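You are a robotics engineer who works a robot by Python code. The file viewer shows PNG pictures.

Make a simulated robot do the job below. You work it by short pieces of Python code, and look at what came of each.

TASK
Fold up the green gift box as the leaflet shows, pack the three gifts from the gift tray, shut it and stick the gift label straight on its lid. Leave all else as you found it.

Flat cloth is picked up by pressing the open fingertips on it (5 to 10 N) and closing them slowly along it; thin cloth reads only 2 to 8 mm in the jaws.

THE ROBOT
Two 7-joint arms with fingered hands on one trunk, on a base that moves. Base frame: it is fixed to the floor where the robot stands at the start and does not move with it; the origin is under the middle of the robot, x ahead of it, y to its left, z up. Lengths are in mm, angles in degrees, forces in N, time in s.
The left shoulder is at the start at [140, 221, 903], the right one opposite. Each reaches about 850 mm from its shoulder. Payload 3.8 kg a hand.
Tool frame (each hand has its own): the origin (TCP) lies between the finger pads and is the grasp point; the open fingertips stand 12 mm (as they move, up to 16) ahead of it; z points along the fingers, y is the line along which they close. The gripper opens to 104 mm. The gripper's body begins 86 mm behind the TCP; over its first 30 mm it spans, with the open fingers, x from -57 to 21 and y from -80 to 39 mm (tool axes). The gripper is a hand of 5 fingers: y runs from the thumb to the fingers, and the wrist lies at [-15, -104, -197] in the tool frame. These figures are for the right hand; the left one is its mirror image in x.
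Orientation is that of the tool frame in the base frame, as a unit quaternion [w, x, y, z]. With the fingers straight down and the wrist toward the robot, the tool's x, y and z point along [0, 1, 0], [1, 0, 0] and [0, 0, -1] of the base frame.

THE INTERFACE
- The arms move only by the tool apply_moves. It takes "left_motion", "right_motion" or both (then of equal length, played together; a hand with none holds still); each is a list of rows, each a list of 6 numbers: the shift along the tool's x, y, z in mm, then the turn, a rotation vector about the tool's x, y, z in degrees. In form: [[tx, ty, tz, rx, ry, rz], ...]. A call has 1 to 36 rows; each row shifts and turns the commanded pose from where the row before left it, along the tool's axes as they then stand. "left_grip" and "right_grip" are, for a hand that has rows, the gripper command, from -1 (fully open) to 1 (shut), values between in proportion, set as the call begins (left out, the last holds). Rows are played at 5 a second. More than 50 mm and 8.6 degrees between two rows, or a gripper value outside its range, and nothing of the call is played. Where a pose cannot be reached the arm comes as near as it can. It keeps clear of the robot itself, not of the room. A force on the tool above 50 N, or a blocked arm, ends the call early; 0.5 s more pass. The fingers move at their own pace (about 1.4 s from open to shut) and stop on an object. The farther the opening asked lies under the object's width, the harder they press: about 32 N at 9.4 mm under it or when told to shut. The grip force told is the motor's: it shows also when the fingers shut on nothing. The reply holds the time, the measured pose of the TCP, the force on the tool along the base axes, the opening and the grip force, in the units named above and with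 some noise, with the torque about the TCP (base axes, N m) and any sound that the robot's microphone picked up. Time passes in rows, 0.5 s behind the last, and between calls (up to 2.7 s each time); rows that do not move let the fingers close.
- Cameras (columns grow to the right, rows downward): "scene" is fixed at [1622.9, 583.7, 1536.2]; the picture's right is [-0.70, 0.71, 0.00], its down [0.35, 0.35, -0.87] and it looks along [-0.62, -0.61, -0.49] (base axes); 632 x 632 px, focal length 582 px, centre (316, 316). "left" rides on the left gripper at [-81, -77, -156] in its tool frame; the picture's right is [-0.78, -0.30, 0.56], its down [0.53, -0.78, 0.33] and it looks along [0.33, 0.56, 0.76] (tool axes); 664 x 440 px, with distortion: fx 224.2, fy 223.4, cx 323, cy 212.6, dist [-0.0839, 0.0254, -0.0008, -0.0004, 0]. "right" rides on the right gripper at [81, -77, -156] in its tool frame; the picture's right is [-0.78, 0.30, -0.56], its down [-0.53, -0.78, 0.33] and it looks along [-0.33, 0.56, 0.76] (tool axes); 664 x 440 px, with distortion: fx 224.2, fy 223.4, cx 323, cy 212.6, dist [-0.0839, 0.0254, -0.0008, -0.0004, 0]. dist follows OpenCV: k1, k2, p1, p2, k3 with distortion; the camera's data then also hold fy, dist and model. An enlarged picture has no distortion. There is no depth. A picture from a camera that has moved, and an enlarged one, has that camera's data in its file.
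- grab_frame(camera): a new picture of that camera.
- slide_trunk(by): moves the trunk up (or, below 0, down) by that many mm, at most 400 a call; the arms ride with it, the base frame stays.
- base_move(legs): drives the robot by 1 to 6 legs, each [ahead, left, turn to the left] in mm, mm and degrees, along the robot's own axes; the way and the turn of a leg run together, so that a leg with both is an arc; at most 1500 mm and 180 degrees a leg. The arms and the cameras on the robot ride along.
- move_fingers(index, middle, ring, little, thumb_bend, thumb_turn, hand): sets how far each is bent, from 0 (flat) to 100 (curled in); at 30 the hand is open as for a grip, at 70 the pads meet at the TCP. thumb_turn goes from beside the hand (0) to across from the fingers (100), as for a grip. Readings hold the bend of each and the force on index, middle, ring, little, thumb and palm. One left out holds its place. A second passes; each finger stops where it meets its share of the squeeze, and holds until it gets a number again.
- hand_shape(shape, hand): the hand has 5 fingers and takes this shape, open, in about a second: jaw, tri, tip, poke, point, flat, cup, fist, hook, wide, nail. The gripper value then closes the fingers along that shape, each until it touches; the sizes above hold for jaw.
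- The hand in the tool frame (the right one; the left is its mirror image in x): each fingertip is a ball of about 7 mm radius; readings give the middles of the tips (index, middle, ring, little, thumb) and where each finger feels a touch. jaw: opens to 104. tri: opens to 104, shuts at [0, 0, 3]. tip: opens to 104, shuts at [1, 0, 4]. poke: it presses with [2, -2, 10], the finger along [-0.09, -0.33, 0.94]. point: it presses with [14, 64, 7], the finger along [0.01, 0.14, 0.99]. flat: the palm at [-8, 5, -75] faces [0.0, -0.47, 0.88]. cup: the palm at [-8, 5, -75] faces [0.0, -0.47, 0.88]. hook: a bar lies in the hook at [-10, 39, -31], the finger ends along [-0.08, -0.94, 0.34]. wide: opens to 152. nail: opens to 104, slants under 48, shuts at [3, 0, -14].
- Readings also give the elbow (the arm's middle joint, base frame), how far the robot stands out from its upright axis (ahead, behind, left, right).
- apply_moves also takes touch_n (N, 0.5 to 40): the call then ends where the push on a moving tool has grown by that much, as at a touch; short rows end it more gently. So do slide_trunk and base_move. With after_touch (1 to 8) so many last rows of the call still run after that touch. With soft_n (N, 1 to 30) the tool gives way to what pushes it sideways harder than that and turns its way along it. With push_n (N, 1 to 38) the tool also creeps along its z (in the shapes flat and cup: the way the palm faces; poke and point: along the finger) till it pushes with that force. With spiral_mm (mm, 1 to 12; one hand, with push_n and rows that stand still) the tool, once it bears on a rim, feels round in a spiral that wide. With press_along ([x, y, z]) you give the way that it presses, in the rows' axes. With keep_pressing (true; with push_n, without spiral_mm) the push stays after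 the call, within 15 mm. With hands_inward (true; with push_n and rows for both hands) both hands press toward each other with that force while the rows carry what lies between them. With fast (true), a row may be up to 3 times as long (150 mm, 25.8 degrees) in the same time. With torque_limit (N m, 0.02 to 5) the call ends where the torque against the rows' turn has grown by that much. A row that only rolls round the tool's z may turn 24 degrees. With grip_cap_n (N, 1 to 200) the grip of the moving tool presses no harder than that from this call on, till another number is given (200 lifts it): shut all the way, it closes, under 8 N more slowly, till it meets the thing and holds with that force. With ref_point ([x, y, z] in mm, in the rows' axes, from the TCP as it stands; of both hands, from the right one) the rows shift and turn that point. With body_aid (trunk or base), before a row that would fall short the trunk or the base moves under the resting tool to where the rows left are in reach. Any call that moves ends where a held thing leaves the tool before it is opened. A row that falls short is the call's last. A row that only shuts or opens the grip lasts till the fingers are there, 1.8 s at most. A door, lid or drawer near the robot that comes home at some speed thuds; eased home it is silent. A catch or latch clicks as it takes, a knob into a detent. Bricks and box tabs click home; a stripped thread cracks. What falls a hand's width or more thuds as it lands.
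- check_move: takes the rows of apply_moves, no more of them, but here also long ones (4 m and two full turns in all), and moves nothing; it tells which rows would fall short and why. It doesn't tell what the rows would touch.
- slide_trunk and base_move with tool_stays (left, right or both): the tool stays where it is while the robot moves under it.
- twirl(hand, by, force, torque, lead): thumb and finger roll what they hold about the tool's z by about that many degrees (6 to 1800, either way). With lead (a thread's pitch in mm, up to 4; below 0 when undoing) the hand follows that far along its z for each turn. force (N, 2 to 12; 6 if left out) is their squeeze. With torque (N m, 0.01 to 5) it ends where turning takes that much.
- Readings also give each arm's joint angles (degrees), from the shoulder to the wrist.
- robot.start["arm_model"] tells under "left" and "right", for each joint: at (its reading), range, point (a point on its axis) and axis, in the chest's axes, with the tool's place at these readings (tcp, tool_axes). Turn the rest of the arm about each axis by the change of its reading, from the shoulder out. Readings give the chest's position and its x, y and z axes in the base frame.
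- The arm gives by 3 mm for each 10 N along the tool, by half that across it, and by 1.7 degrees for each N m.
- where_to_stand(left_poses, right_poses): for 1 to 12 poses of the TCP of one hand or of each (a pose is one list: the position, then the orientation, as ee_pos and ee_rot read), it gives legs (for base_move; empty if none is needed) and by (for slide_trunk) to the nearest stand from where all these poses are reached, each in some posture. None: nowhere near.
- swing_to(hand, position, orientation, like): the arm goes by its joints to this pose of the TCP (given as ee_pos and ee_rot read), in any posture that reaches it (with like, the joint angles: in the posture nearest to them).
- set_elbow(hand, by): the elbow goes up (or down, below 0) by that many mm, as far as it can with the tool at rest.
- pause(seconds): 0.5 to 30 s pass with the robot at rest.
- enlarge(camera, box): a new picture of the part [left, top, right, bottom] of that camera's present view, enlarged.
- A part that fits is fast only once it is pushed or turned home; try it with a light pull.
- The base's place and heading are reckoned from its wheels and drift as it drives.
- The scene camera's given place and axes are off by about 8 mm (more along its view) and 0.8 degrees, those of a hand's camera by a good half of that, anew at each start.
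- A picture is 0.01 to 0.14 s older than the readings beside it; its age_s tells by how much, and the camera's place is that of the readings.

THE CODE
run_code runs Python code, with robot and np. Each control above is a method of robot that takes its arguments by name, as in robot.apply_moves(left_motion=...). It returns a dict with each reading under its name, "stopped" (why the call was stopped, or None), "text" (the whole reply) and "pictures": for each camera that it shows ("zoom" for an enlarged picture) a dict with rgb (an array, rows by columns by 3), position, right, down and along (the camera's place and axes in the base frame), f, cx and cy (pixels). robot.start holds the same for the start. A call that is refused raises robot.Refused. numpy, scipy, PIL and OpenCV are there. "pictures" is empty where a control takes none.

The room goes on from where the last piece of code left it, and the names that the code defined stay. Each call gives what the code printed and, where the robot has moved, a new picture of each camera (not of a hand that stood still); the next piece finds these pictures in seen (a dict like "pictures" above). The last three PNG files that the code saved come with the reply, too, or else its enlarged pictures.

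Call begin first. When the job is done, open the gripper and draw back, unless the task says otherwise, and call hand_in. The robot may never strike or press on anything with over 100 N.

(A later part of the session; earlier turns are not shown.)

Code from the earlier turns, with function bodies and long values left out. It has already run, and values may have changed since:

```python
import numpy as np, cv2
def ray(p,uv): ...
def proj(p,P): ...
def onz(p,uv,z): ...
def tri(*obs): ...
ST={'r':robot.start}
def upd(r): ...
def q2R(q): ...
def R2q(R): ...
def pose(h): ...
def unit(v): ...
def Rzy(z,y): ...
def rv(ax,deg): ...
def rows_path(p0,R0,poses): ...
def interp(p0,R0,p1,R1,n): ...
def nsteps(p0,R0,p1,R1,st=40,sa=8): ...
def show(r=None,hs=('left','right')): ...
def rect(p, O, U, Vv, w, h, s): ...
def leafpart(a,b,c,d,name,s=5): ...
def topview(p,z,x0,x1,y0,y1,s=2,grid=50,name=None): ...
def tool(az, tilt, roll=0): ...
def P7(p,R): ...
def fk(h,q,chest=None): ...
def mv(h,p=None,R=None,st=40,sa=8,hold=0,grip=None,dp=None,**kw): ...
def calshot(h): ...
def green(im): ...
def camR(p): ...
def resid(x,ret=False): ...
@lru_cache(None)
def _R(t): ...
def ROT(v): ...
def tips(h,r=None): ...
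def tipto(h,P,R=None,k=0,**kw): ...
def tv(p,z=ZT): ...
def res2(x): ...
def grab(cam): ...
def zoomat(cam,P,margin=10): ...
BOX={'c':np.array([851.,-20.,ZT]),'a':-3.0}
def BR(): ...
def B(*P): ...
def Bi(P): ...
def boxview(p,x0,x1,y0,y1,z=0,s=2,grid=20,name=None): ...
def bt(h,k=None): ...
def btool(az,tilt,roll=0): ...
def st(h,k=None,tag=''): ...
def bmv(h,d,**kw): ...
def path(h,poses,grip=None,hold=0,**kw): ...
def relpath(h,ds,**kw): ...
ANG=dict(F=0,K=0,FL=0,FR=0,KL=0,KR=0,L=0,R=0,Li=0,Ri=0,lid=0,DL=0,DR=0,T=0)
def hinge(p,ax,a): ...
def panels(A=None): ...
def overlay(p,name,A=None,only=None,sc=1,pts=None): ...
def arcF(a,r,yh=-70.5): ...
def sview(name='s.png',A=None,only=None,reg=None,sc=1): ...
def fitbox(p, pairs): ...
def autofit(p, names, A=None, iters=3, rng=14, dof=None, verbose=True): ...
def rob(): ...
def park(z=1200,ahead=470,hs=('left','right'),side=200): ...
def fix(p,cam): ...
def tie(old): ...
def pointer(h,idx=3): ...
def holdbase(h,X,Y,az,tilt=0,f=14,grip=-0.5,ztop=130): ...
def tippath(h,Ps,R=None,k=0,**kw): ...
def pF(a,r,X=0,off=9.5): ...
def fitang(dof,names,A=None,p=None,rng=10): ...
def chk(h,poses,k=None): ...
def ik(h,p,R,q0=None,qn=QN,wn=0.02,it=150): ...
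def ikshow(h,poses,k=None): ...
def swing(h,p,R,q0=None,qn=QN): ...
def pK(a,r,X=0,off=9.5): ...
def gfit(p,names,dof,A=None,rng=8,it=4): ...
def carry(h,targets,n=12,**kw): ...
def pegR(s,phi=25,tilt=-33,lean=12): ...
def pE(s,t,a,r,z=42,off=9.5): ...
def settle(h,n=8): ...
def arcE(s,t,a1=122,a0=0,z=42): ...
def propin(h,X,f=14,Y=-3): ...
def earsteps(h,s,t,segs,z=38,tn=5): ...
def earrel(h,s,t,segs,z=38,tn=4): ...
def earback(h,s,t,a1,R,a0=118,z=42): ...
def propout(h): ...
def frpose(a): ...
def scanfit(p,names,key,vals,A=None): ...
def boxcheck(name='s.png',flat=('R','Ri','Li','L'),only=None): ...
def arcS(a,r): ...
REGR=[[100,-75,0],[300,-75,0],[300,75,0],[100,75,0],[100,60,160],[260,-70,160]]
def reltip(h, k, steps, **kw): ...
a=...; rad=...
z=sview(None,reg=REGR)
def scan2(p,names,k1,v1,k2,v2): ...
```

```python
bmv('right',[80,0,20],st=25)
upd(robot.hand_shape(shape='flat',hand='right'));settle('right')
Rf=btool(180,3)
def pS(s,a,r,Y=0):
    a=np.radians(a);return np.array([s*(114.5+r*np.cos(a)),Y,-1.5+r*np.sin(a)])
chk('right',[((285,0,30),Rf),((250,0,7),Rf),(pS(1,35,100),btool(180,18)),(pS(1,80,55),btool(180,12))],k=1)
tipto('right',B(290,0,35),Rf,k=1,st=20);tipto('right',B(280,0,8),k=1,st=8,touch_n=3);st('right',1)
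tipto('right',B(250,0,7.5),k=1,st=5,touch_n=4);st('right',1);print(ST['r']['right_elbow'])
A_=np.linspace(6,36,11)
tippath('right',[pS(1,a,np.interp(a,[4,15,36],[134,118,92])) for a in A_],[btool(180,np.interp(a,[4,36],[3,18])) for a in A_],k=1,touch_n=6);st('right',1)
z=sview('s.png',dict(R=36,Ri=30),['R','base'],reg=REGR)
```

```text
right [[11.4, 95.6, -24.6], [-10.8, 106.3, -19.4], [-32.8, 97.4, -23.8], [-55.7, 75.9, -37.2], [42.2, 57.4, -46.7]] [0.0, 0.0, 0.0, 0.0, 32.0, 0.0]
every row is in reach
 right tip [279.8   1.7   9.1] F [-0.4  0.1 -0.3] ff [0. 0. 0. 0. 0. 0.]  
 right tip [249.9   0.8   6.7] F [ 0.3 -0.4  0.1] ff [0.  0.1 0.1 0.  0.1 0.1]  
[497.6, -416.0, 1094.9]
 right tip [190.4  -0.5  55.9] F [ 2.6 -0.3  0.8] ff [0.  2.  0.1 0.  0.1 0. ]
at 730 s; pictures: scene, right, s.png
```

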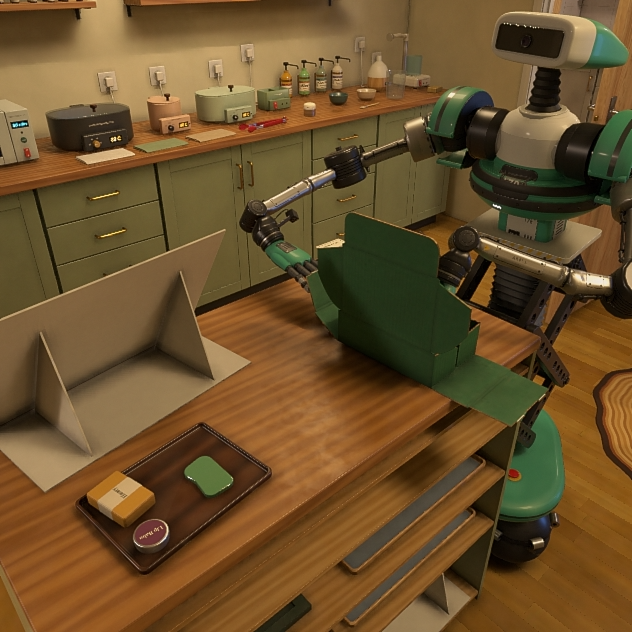

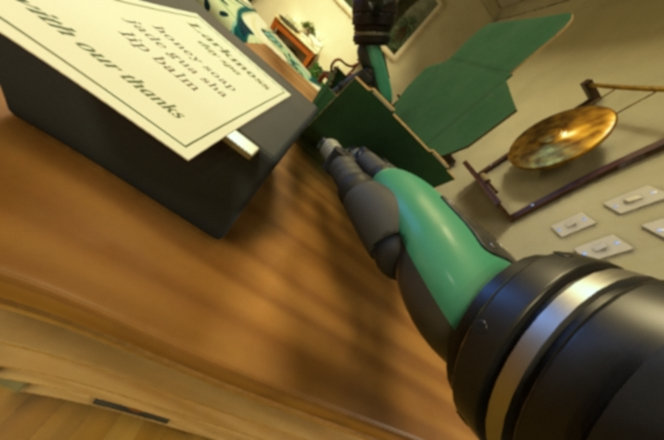

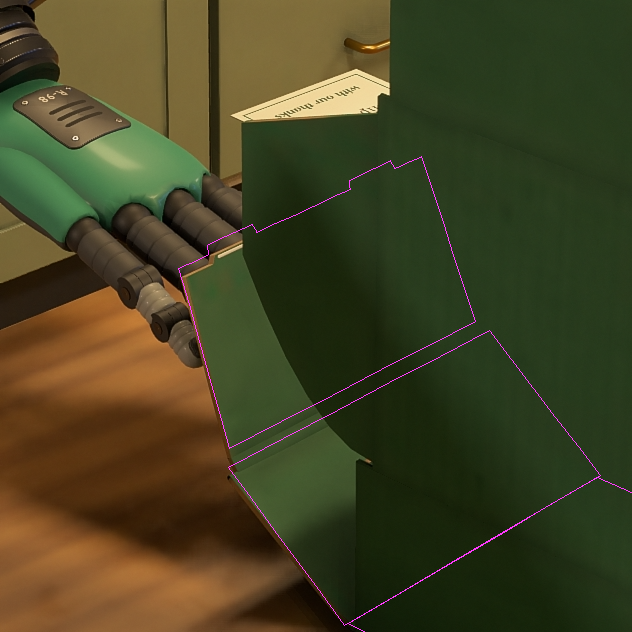

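```python
def seg(A_):
    r=tippath('right',[pS(1,a,np.interp(a,[36,50,62,78],[92,76,60,50])) for a in A_],[btool(180,np.interp(a,[36,78],[16,8])) for a in A_],k=1,touch_n=6);st('right',1)
seg(np.linspace(39,58,7));overlay(grab('left'),'l0.png',dict(R=65,Ri=25),['R','DR'])
if not ST['r']['stopped']:seg(np.linspace(60,77,6))
st('left');print(Bi(grab('right')['position']))
z=sview('s.png',dict(R=88,Ri=20),['R','base'],reg=REGR)
```

```text
right tip [162.6   0.2  64. ] F [3.5 0.4 2.9] ff [0.  6.2 0.  0.  0.  0. ] stopped in row 6 (right hand): the force on the tool changed by as much as was asked; the  
 left tip [[-16.4, 56.0, 9.7], [-21.7, -56.5, 9.3]] F [-2.1  0.  13.7] ff [ 0.  10.   0.   0.   3.2  0. ] stopped in row 6 (right hand): the force on the tool changed by as much as was asked; the  
[374.2 -89.1 143.4]
at 735 s; pictures: scene, right, l0.png, s.png
```

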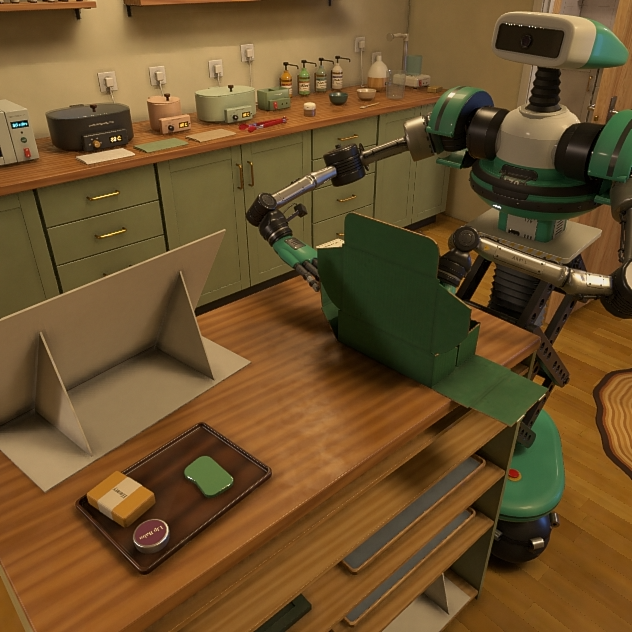

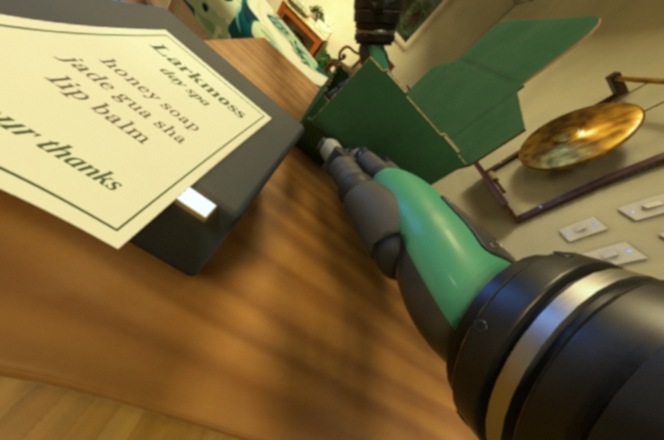

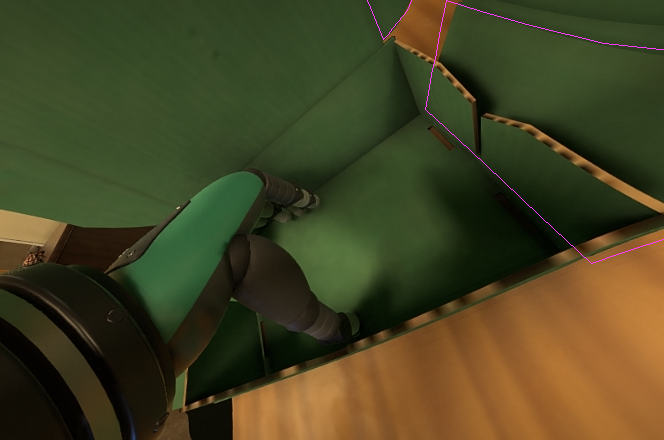

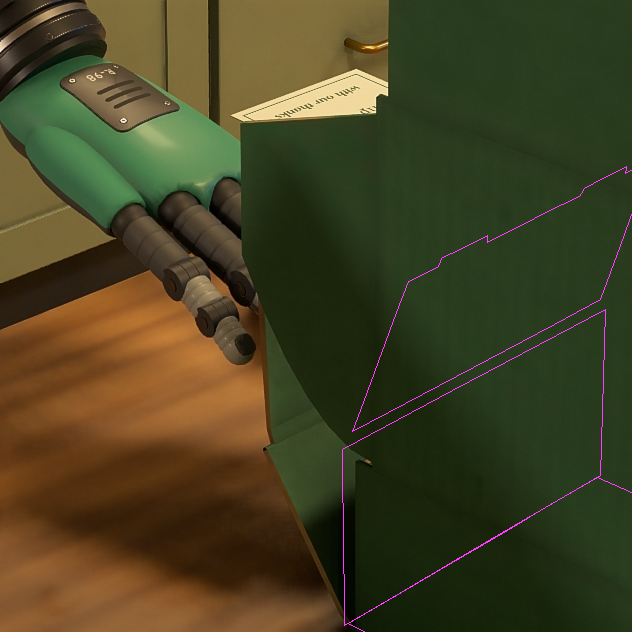

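```python
bmv('right',[3,0,5],st=3);st('right',1)
for a0,a1 in [(54,64),(64,74),(74,82)]:
    r=relpath('right',[arcS(a,81)-arcS(a0,81) for a in np.linspace(a0,a1,5)[1:]],touch_n=6);st('right',1)
    if r['stopped']:break
st('left')
z=sview('s.png',dict(R=88,Ri=20),['R','base'],reg=REGR)
```

```text
right tip [171.2  -0.9  61.4] F [4.1 0.7 5.2] ff [ 0.  12.1  0.   0.   0.   0. ]  
 right tip [158.4  -1.1  66.3] F [3.  0.3 3.3] ff [0.1 6.5 0.  0.1 0.  0. ]  
 right tip [141.2  -0.5  76. ] F [1.7 0.2 1. ] ff [0.  3.6 0.  0.  0.  0. ]  
 right tip [131.4   0.3  76.9] F [ 1.9 -0.5  4.4] ff [0.1 5.  0.  0.1 0.  0.1]  
 left tip [[-15.3, 57.7, 8.9], [-20.5, -55.6, 8.1]] F [-2.2  0.7 14.6] ff [0.  9.8 0.  0.  4.8 0.1]
at 744 s; pictures: scene, right, s.png
```

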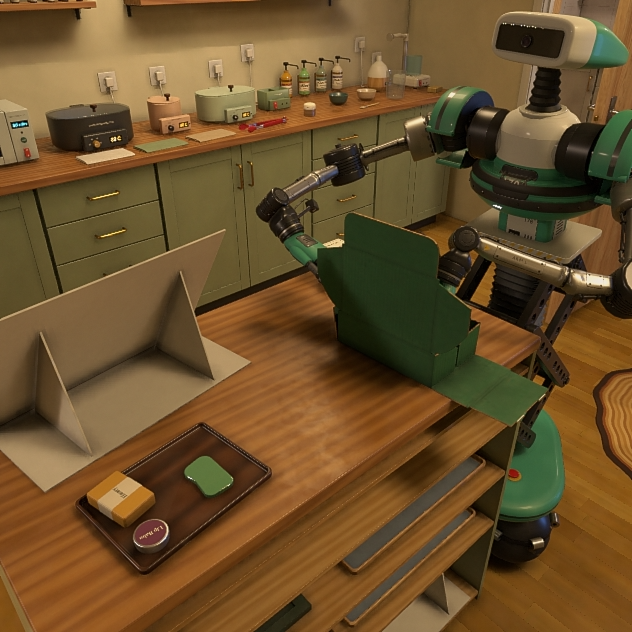

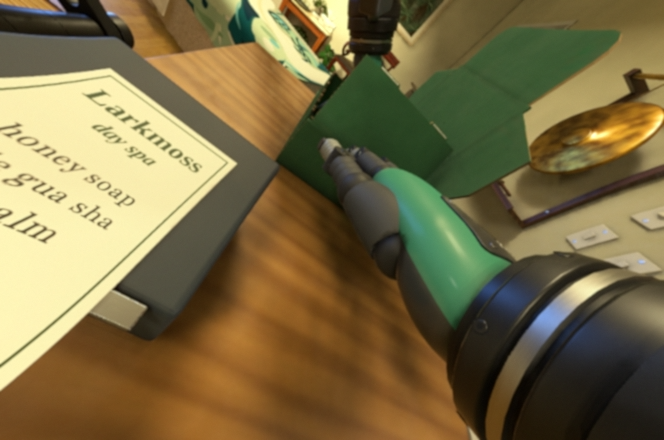

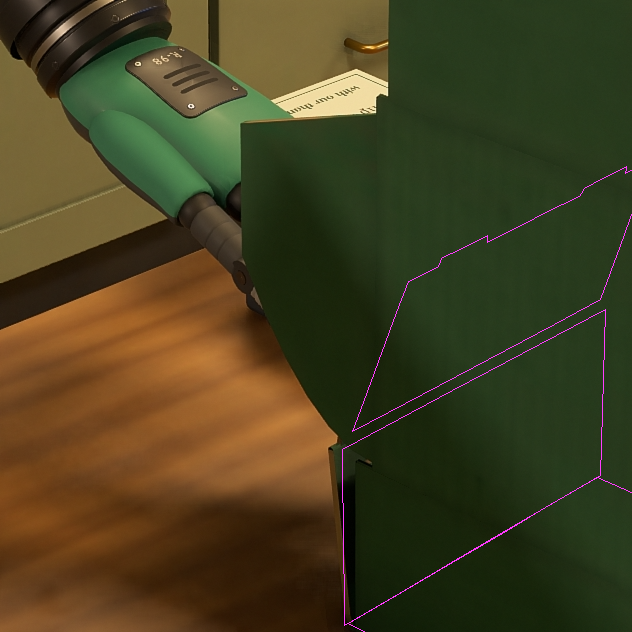

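```python
bmv('right',[-4,0,6],st=2);st('right',1)
relpath('right',[[6,0,5],[14,0,8],[24,0,9],[36,0,8],[50,0,6],[70,0,6],[90,0,10],[110,0,30]]);st('right',1);upd(robot.pause(seconds=1))
z=sview(None,reg=REGR);print(scan2(z,['R','Ri'],'R',np.arange(30,75,1),'Ri',np.arange(0,60,3)));overlay(z,'s.png',None,['R','base'])
```

```text
right tip [128.4  -0.3  78.5] F [1.5 1.1 2.1] ff [0.  4.6 0.1 0.  0.1 0.1]  
 right tip [236.3  -2.3 107.8] F [ 0.1 -1.1 -0.8] ff [0.  0.1 0.  0.  0.  0.1]  
(np.int64(62), np.int64(9))
at 752 s; pictures: scene, right, s.png
```

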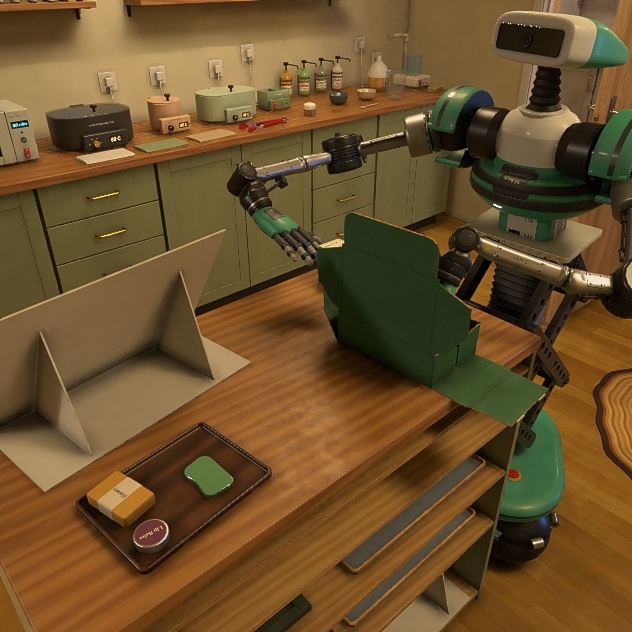

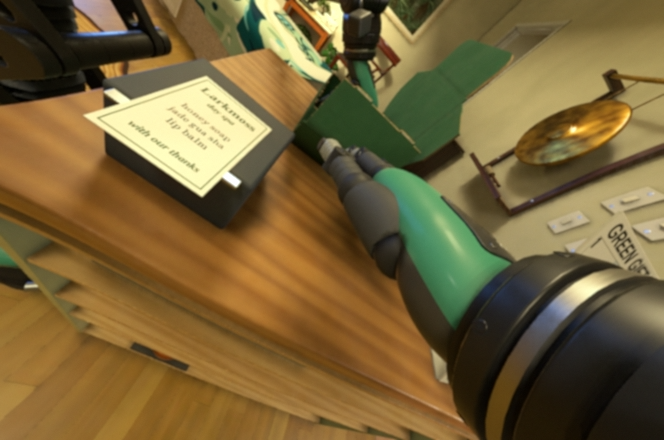

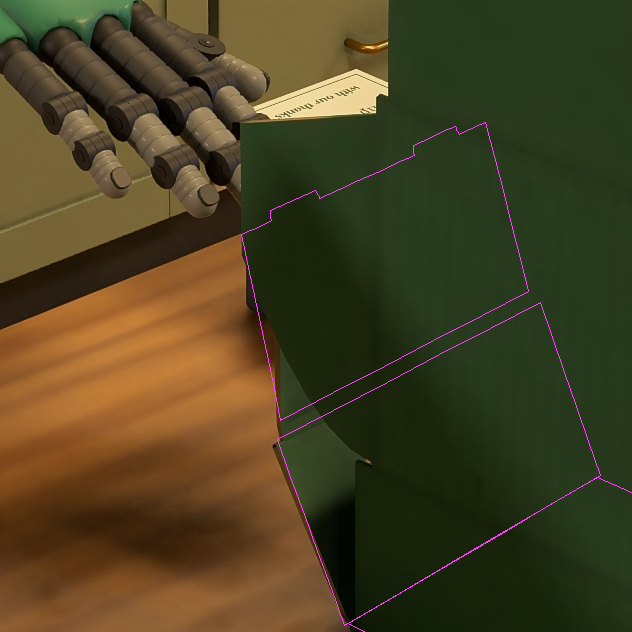

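```python
ANG.update(R=60,Ri=25)
bmv('right',[10,-20,130],st=30)
propout('left')
mv('left',B(-250,-30,170),btool(50,5));print(ST['r']['left_joint angles'])
upd(robot.hand_shape(shape='jaw',hand='right'))
mv('right',B(200,-90,250),btool(120,0));mv('right',B(40,-40,230),btool(90,0),grip=-0.3);print(ST['r']['right_joint angles'],ST['r']['right_elbow'])
z=boxcheck(None,flat=('L','Li'))
propin('right',25,f=14,Y=0)
upd(robot.hand_shape(shape='flat',hand='left'));settle('left')
z=boxcheck('s.png',flat=('L','Li'))
chk('left',[((-310,0,60),btool(30,25)),((-310,0,-28),btool(30,42)),((-183,0,-22),btool(30,42)),(pS(-1,30,60),btool(30,20)),(pS(-1,78,52),btool(25,8))],k=1)
```

```text
[40.8, 65.0, -15.7, 107.9, 84.5, -75.0, -11.6]
[98.2, 25.0, -72.9, 103.7, 60.2, -97.0, 71.1] [588.3, -313.4, 1210.2]
fit [834.3  33.6 -92.1] n 56 med 0.07
lid -1.0 K 89
 right tip [[18.8, 42.0, 18.1], [25.8, -40.5, 19.7]] F [-0.2 -0.1 -0.6] ff [0.  0.1 0.  0.  0.1 0. ]  
 right tip [[19.9, 59.5, 19.6], [25.6, -59.7, 20.7]] F [ 0.5 -0.2 -0.1] ff [0.1 0.1 0.1 0.  0.  0. ]  
 right tip [[18.7, 59.9, 8.4], [24.0, -58.4, 7.1]] F [ 1.1 -3.  13.6] ff [ 0.  12.5  0.   0.1  1.7  0. ]  
[585.8, -299.4, 1116.2]
left [[-11.6, 95.1, -24.0], [10.8, 106.4, -19.5], [33.0, 97.8, -23.8], [53.6, 73.0, -33.7], [-41.9, 56.1, -46.6]] [0.0, 0.0, 0.0, 3.0, 70.0, 0.0]
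fit [834.9  33.5 -92. ] n 55 med 0.08
lid -1.0 K 89
every row is in reach
at 784 s; pictures: scene, right, left, s.png
```

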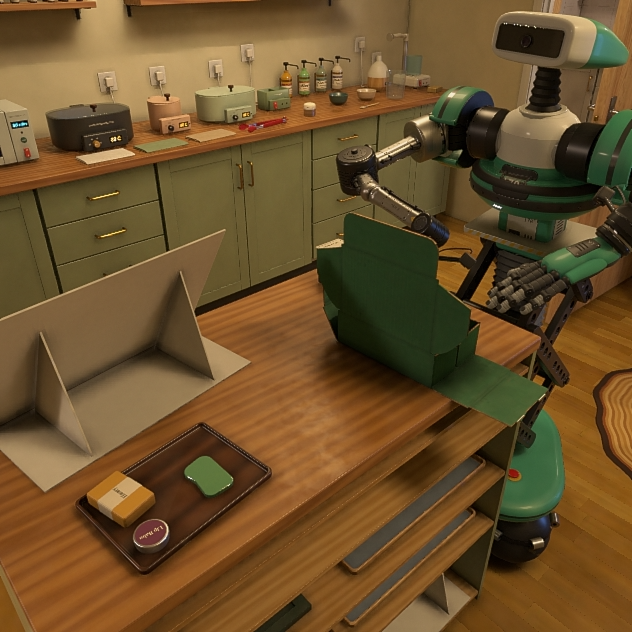

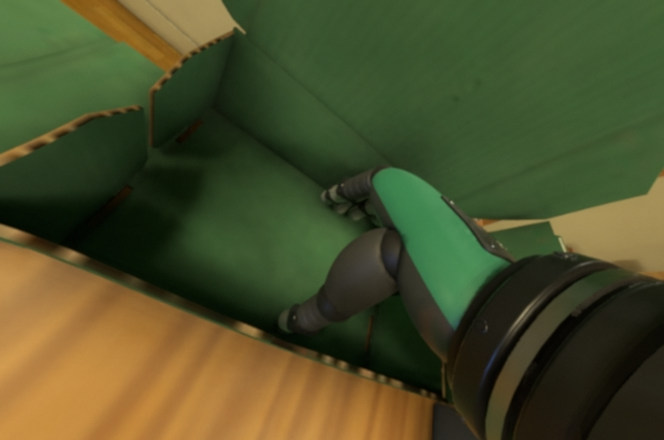

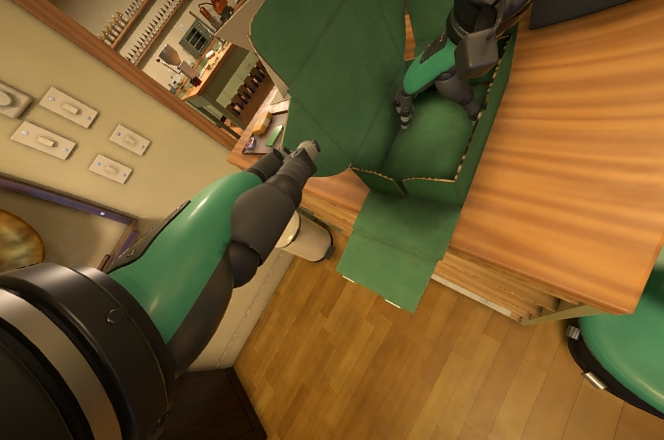

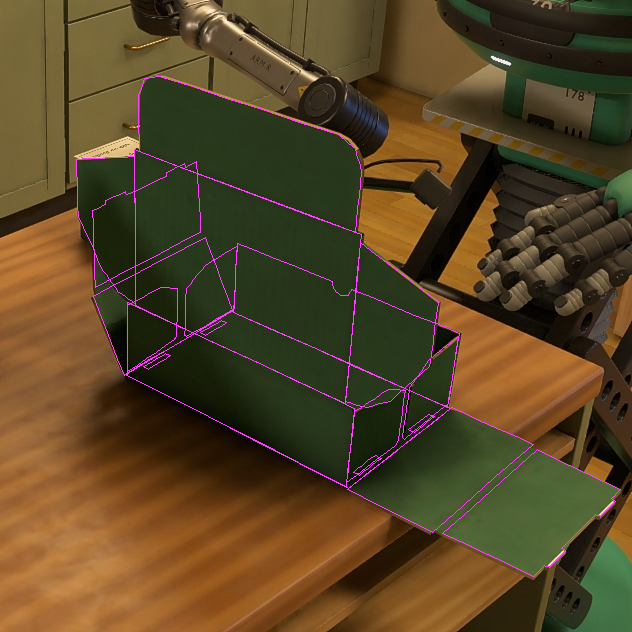

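```python
tipto('left',B(-315,0,70),btool(30,25),k=1);tipto('left',B(-315,0,-26),btool(30,42),k=1,st=20);st('left',1)
tipto('left',B(-188,0,-24),k=1,st=20);st('left',1)
A_=np.linspace(-10,40,14)
r=tippath('left',[pS(-1,a,np.interp(a,[-10,0,15,40],[74,69,58,52])) for a in A_],[btool(30,np.interp(a,[-10,0,40],[42,40,14])) for a in A_],k=1,touch_n=6);st('left',1)
REGL=[[-270,-75,0],[0,-75,0],[0,75,0],[-270,75,0],[-100,60,220],[-220,-70,170]]
z=sview('s.png',dict(L=50,Li=5),['L','base'],reg=REGL)
```

```text
left tip [-315.6   -0.1  -27.2] F [ 0.3  0.3 -0.2] ff [0.  0.  0.1 0.  0.1 0. ]  
 left tip [-187.5    1.   -27.2] F [-0.7  0.2  0.1] ff [0.1 0.  0.  0.1 0.  0. ]  
 left tip [-157.5   -2.3   29.9] F [-0.9 -0.3 -2. ] ff [2.2 0.  0.1 0.1 0.  0.1]
at 798 s; pictures: scene, left, s.png
```

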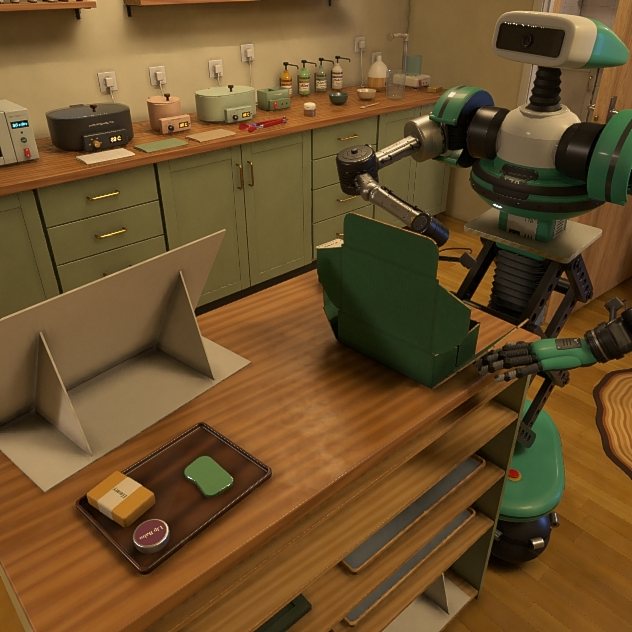

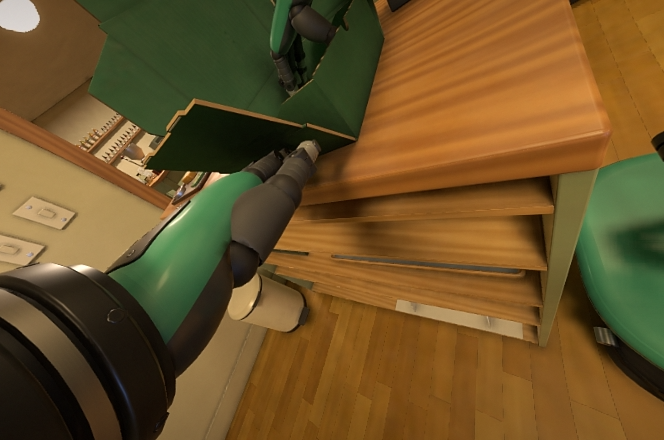

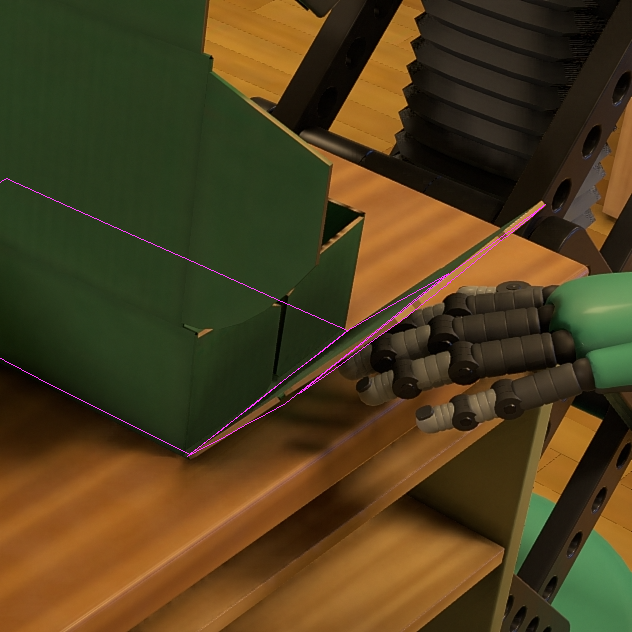

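```python
for a0,a1 in [(40,55),(55,68),(68,78)]:
    r=reltip('left',1,[(pS(-1,a,50)-pS(-1,a0,50),np.eye(3)) for a in np.linspace(a0,a1,5)[1:]],touch_n=5);st('left',1)
    if r['stopped']:break
z=sview('s.png',dict(L=88,Li=0),['L','base'],reg=REGL)
```

```text
left tip [-147.4   -0.4   42.9] F [-2.3 -0.5 -1.6] ff [2.3 0.  0.  0.  0.  0. ]  
 left tip [-137.8   -0.6   49.8] F [-1.4  0.5 -1.1] ff [1.7 0.1 0.1 0.  0.  0. ]  
 left tip [-130.1   -1.6   52.5] F [-2.8 -0.3 -0.1] ff [2.8 0.1 0.  0.  0.  0.1]
at 806 s; pictures: scene, left, s.png
```

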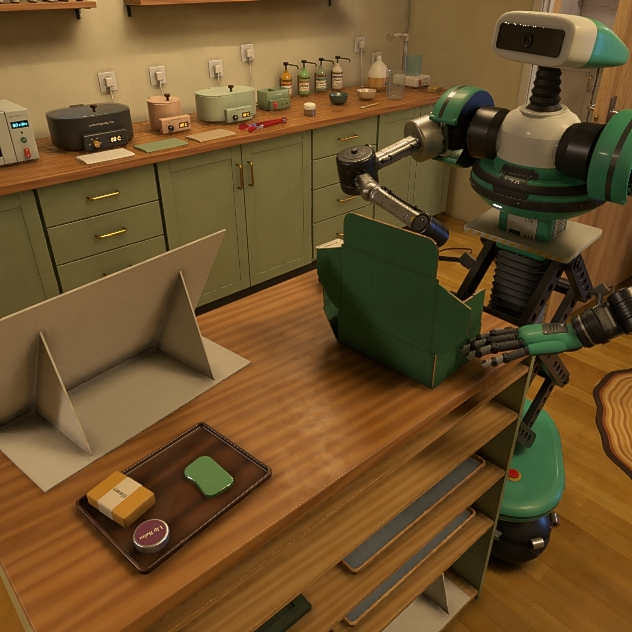

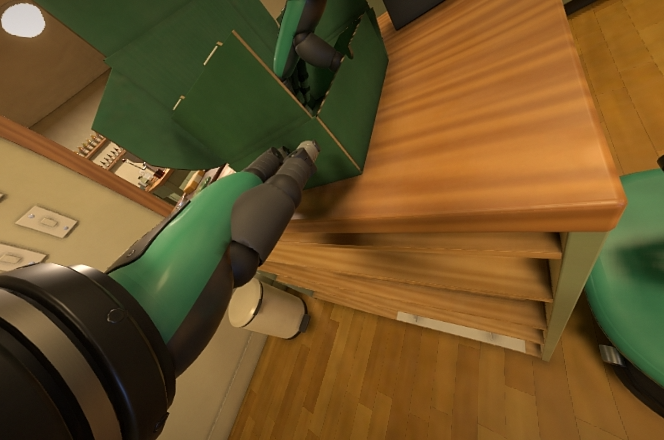

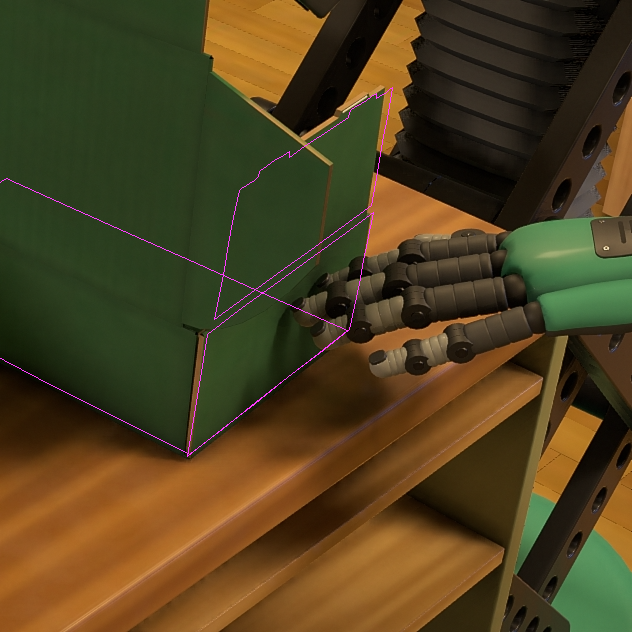

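```python
bmv('left',[-50,0,0],st=8);bmv('left',[-70,0,20],st=20)
upd(robot.hand_shape(shape='jaw',hand='left'));mv('left',grip=-1,hold=3);settle('left')
z=sview(None,reg=REGL);print(scan2(z,['L','Li'],'L',np.arange(45,75,1),'Li',np.arange(-10,20,2)))
def sideR(s,tilt): return btool(90+s*90,tilt)
def fingerpose(s,u,z,tilt,sep,Y=-15):
    # TCP pose that puts the finger tips at (u,z) for a given tip separation
    R=sideR(s,tilt);return B(s*u,Y,z)-R@np.array([0,sep/2,3.5]),R
p,R=fingerpose(-1,225,105,25,118);mv('left',p,R,st=25);st('left');print(ST['r']['left_joint angles'],ST['r']['left_elbow'])
r=path('left',[fingerpose(-1,u,z,25,118) for u,z in [(210,105),(195,106),(180,109),(165,112),(150,115),(138,117),(126,118),(115,117)]],touch_n=6);st('left')
z=sview('s.png',dict(L=80,Li=25),['L','base'],reg=REGL)
```

```text
left [[-6.2, 58.6, 2.7], [11.2, 58.9, 2.5], [26.6, 59.8, 0.4], [43.2, 56.8, -18.6], [-0.1, -60.0, 2.1]] [30.0, 30.0, 30.0, 30.0, 30.0, 97.0]
(np.int64(62), np.int64(0))
 left tip [[-227.9, -19.7, 103.2], [-335.3, -12.9, 52.9]] F [-0.3 -0.8 -0.7] ff [0. 0. 0. 0. 0. 0.]  
[51.8, 43.9, -17.4, 56.6, 107.0, -104.3, -85.3] [535.1, 427.8, 1056.2]
 left tip [[-115.2, -21.1, 120.1], [-222.4, -16.4, 71.1]] F [-1.9 -0.9  0.6] ff [0.2 1.5 0.  0.1 0.1 0. ]
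at 823 s; pictures: scene, left, s.png
```

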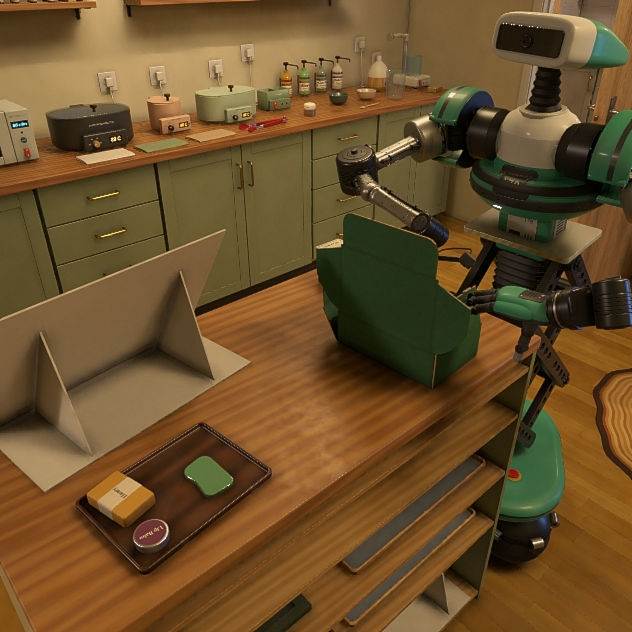

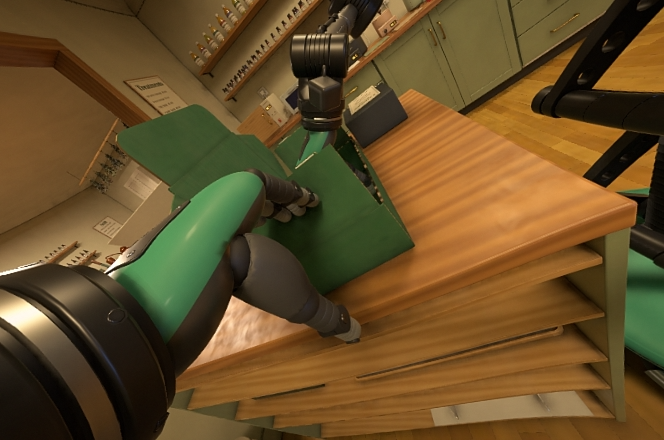

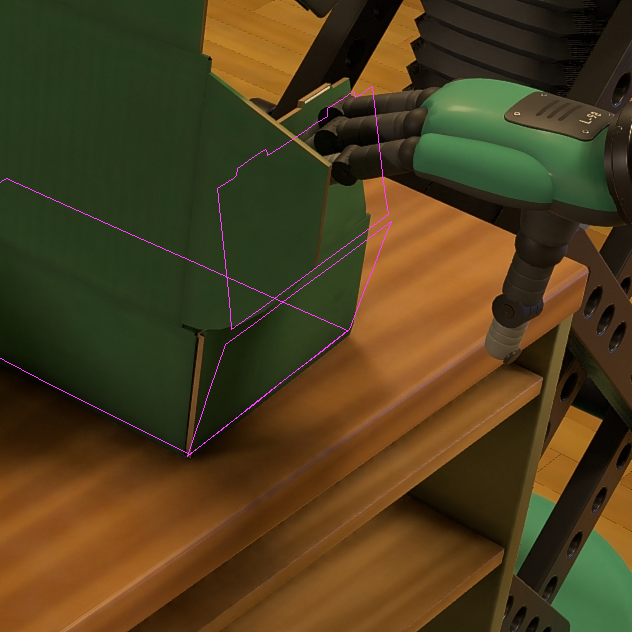

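```python
def rollstate(psi,d=45):
    a=np.radians(psi);h2=np.array([114.5,72.])+6*np.array([-np.sin(a/2),np.cos(a/2)])
    tip=h2+d*np.array([-np.sin(a),np.cos(a)])+8.5*np.array([np.cos(a),np.sin(a)])
    th=np.array([np.interp(psi,[15,30,50,70,85,180],[222,190,155,129,123,123]),np.interp(psi,[15,30,50,70,90,120,150,180],[71,74,70,60,51,45,35,27])])
    v=tip-th;return tip,float(np.linalg.norm(v)),float(np.degrees(np.arctan2(v[1],-v[0])))
def roll(h,s,psis,tn=10,Y=-15):
    for p0_,p1_ in zip(psis[:-1],psis[1:]):
        P=[]
        for ps in np.linspace(p0_,p1_,4)[1:]:
            tip,sep,tl=rollstate(ps);P.append(fingerpose(s,tip[0],tip[1],tl,sep,Y))
        g=float(np.clip(1-(sep-14)/52,-1,1))
        r=path(h,P,grip=g,hold=1,touch_n=tn);st(h,tag='%d g=%.2f'%(p1_,g))
        if r['stopped']:break
    return r
roll('left',-1,[15,30,45,60,75,90,105]);st('right')
overlay(grab('right'),'l.png',dict(L=90,Li=105),['L','base','slot'],sc=1.2)
z=sview('s.png',dict(L=90,Li=105),['L','base'],reg=REGL)
```

```text
30 g=-0.72 left tip [[-94.0, -21.3, 125.5], [-191.6, -13.7, 72.9]] F [-2.4  0.5  0.7] ff [2.  0.  0.1 0.  0.1 0. ]  
45 g=-0.45 left tip [[-85.5, -21.6, 116.5], [-164.0, -15.3, 72.5]] F [-2.5 -0.3  1.5] ff [1.7 0.7 0.  0.  0.  0.1]  
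60 g=-0.22 left tip [[-73.1, -21.4, 107.7], [-142.6, -14.1, 65.3]] F [-1.7  1.   1.2] ff [0.1 2.2 0.1 0.  0.  0. ]  
75 g=-0.06 left tip [[-70.6, -21.7, 96.2], [-130.3, -15.2, 56.9]] F [-1.9 -0.4  1.6] ff [0.  2.2 0.  0.1 0.  0. ]  
90 g=-0.02 left tip [[-65.3, -21.9, 84.6], [-124.8, -15.9, 51.0]] F [-0.5 -0.1  1.8] ff [0.  1.5 0.  0.  0.2 0. ]  
105 g=0.04 left tip [[-69.9, -17.7, 70.1], [-123.9, -11.4, 48.1]] F [-3.2 -0.6  3.8] ff [1.2 0.9 0.  0.  2.9 0. ]  
 right tip [[19.0, 60.3, 10.0], [23.7, -54.6, 8.6]] F [ 2.3  0.1 14.3] ff [ 0.  11.2  0.1  0.   2.9  0. ]
at 837 s; pictures: scene, left, l.png, s.png
```

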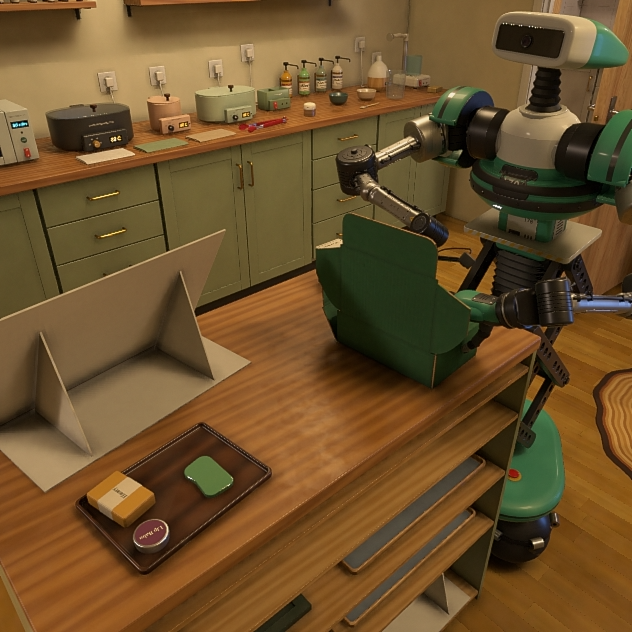

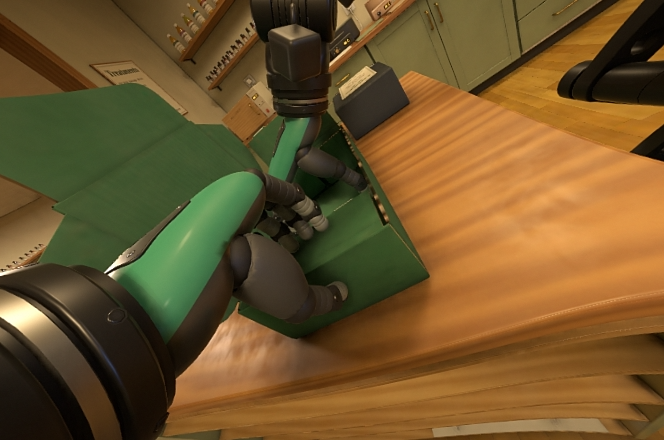

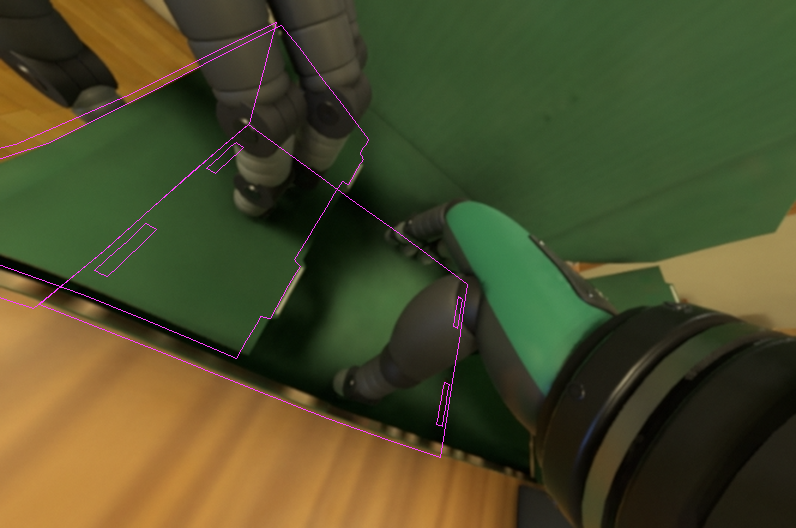

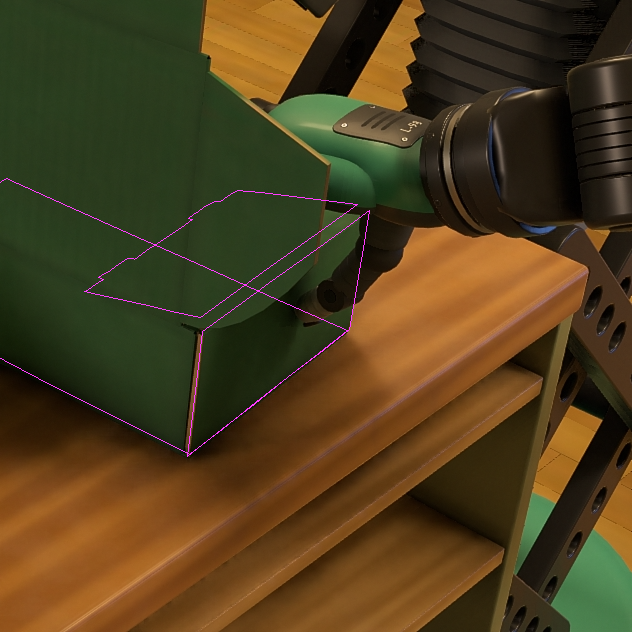

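```python
roll('left',-1,[105,120,135,150,163]);st('right')
overlay(grab('right'),'l.png',dict(L=90,Li=163),['L','base','slot'],sc=1.2)
```

```text
120 g=0.14 left tip [[-64.1, -20.5, 59.7], [-123.6, -15.9, 45.2]] F [-2.5  0.6  1.9] ff [0.  1.4 0.  0.  3.1 0. ]  
135 g=0.26 left tip [[-73.3, -22.5, 47.7], [-118.2, -16.6, 41.0]] F [-1.1 -1.   2.9] ff [1.5 0.2 0.2 0.  1.8 0. ]  
150 g=0.42 left tip [[-77.8, -18.7, 37.8], [-119.9, -12.5, 34.8]] F [ 2.4 -1.2  3.2] ff [1.4 0.8 0.7 0.  0.  0.1]  
163 g=0.58 left tip [[-85.6, -22.1, 34.3], [-118.1, -16.4, 35.5]] F [ 2.4 -1.   5.4] ff [6.6 3.4 1.6 0.  7.2 0. ]  
 right tip [[18.4, 60.3, 10.5], [21.7, -54.7, 10.0]] F [ 1.6  0.4 13.4] ff [ 0.  10.4  0.   0.   2.9  0. ]
at 845 s; pictures: scene, left, l.png
```

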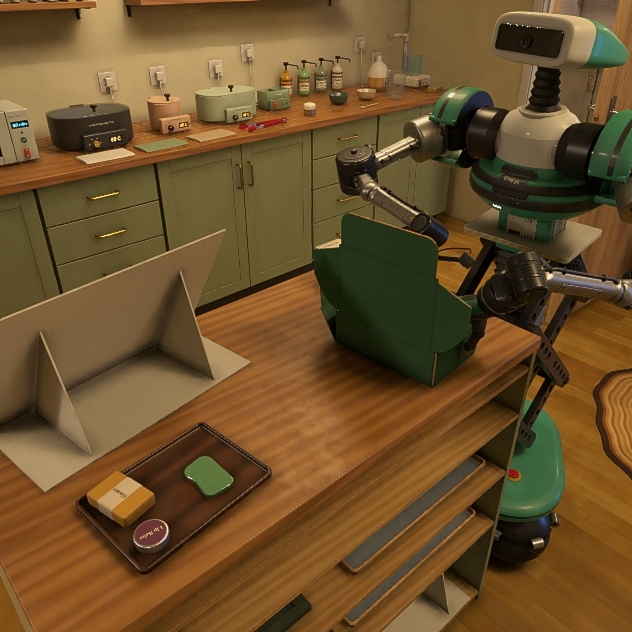

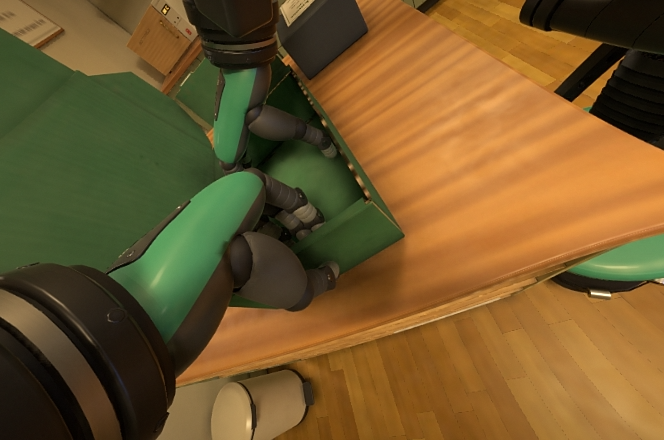

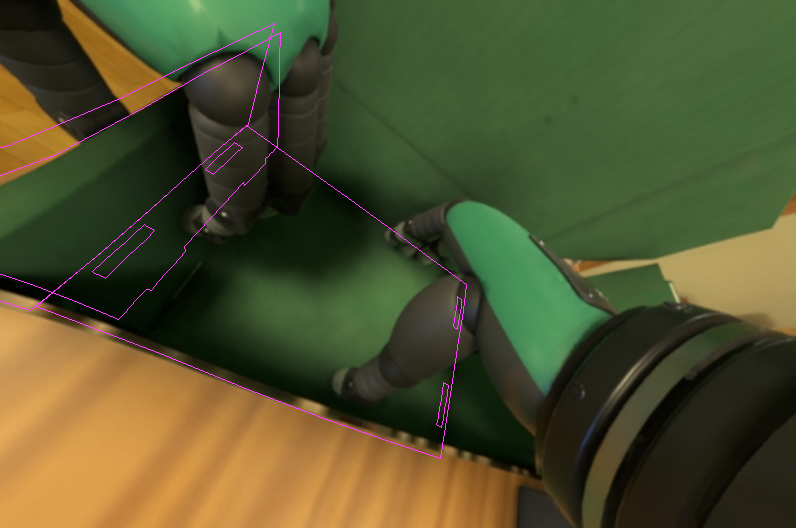

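```python
p=zoomat('right',B([[-120,-75,0],[-120,75,0],[-50,75,0],[-50,-70,0],[-110,-70,75],[-110,0,75]]),0)
im=np.clip(255*(p['rgb']/255.)**0.55,0,255).astype(np.uint8);q=dict(p,rgb=im);overlay(q,'l.png',dict(L=90,Li=163),['slot','base'],sc=1.3)
z=sview('s.png',dict(L=90,Li=163),['L','base','K','F'],reg=[[-130,-75,0],[130,75,0],[-130,75,0],[-130,-75,90],[130,75,90]])
```

```text
at 849 s; pictures: l.png, s.png
```

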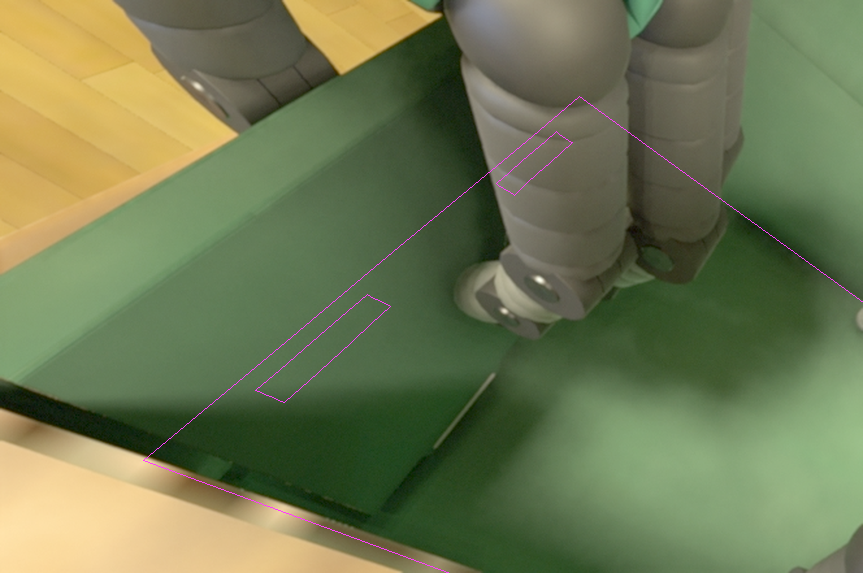

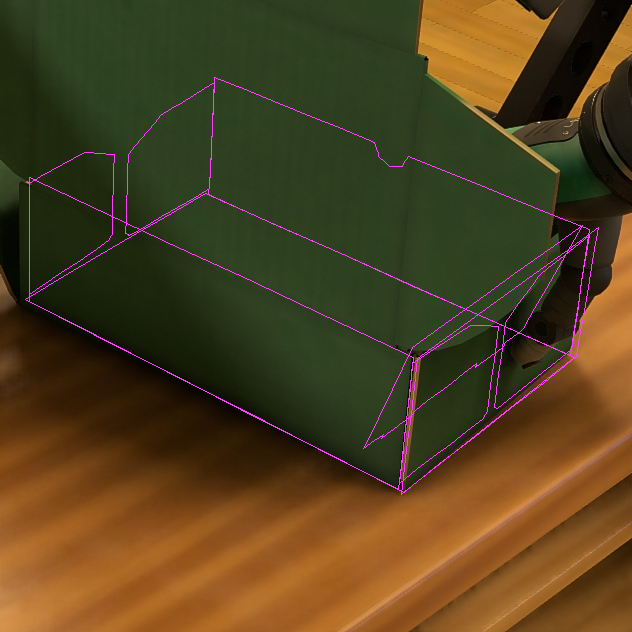

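```python
BOX['c']=B(3,0,0)
print(Bi(pose('left')[0]),ST['r']['left_opening'],ST['r']['left_finger_force'])
for g,dx,dz in [(0.68,-2.5,2.5),(0.8,-2.5,1),(0.92,-2,0.5),(1.0,-1.5,0)]:
    r=bmv('left',[dx,0,dz],st=1.5,grip=g,hold=3);st('left',tag=str(g));print('   open',r['left_opening'],r['left_finger_force'],[l for l in r['text'].split('\n') if 'click' in l.lower()])
def bright(p,g=0.55): return dict(p,rgb=np.clip(255*(p['rgb']/255.)**g,0,255).astype(np.uint8))
p=zoomat('right',B([[-120,-75,0],[-120,75,0],[-50,75,0],[-50,-70,0],[-110,-70,75],[-110,0,75]]),0)
overlay(bright(p),'l.png',dict(L=90,Li=163),['slot','base'],sc=1.3)
```

```text
[-108.4  -16.4   36.7] 24.4 10.3
0.68 left tip [[-92.1, -22.2, 35.0], [-122.5, -18.0, 35.8]] F [4.6 1.4 0.7] ff [8.8 4.1 1.4 0.  9.3 0.1]  
   open 21.5 15.9 []
0.8 left tip [[-97.9, -23.3, 34.6], [-124.5, -17.6, 35.3]] F [ 5.7  1.9 -0.3] ff [14.5  6.5  3.   0.  18.6  0.1]  
   open 17.3 25.5 []
0.92 left tip [[-104.5, -28.1, 34.1], [-124.2, -18.9, 35.7]] F [ 3.3  0.3 -2.2] ff [14.3  5.7  2.1  0.3 19.6  0. ]  
   open 11.3 25.9 []
1.0 left tip [[-105.1, -25.1, 33.9], [-123.5, -18.4, 35.6]] F [ 4.5  2.  -0.9] ff [17.5  7.3  3.3  2.3 25.4  0.1]  
   open 10.2 31.5 []
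at 858 s; pictures: scene, left, l.png
```

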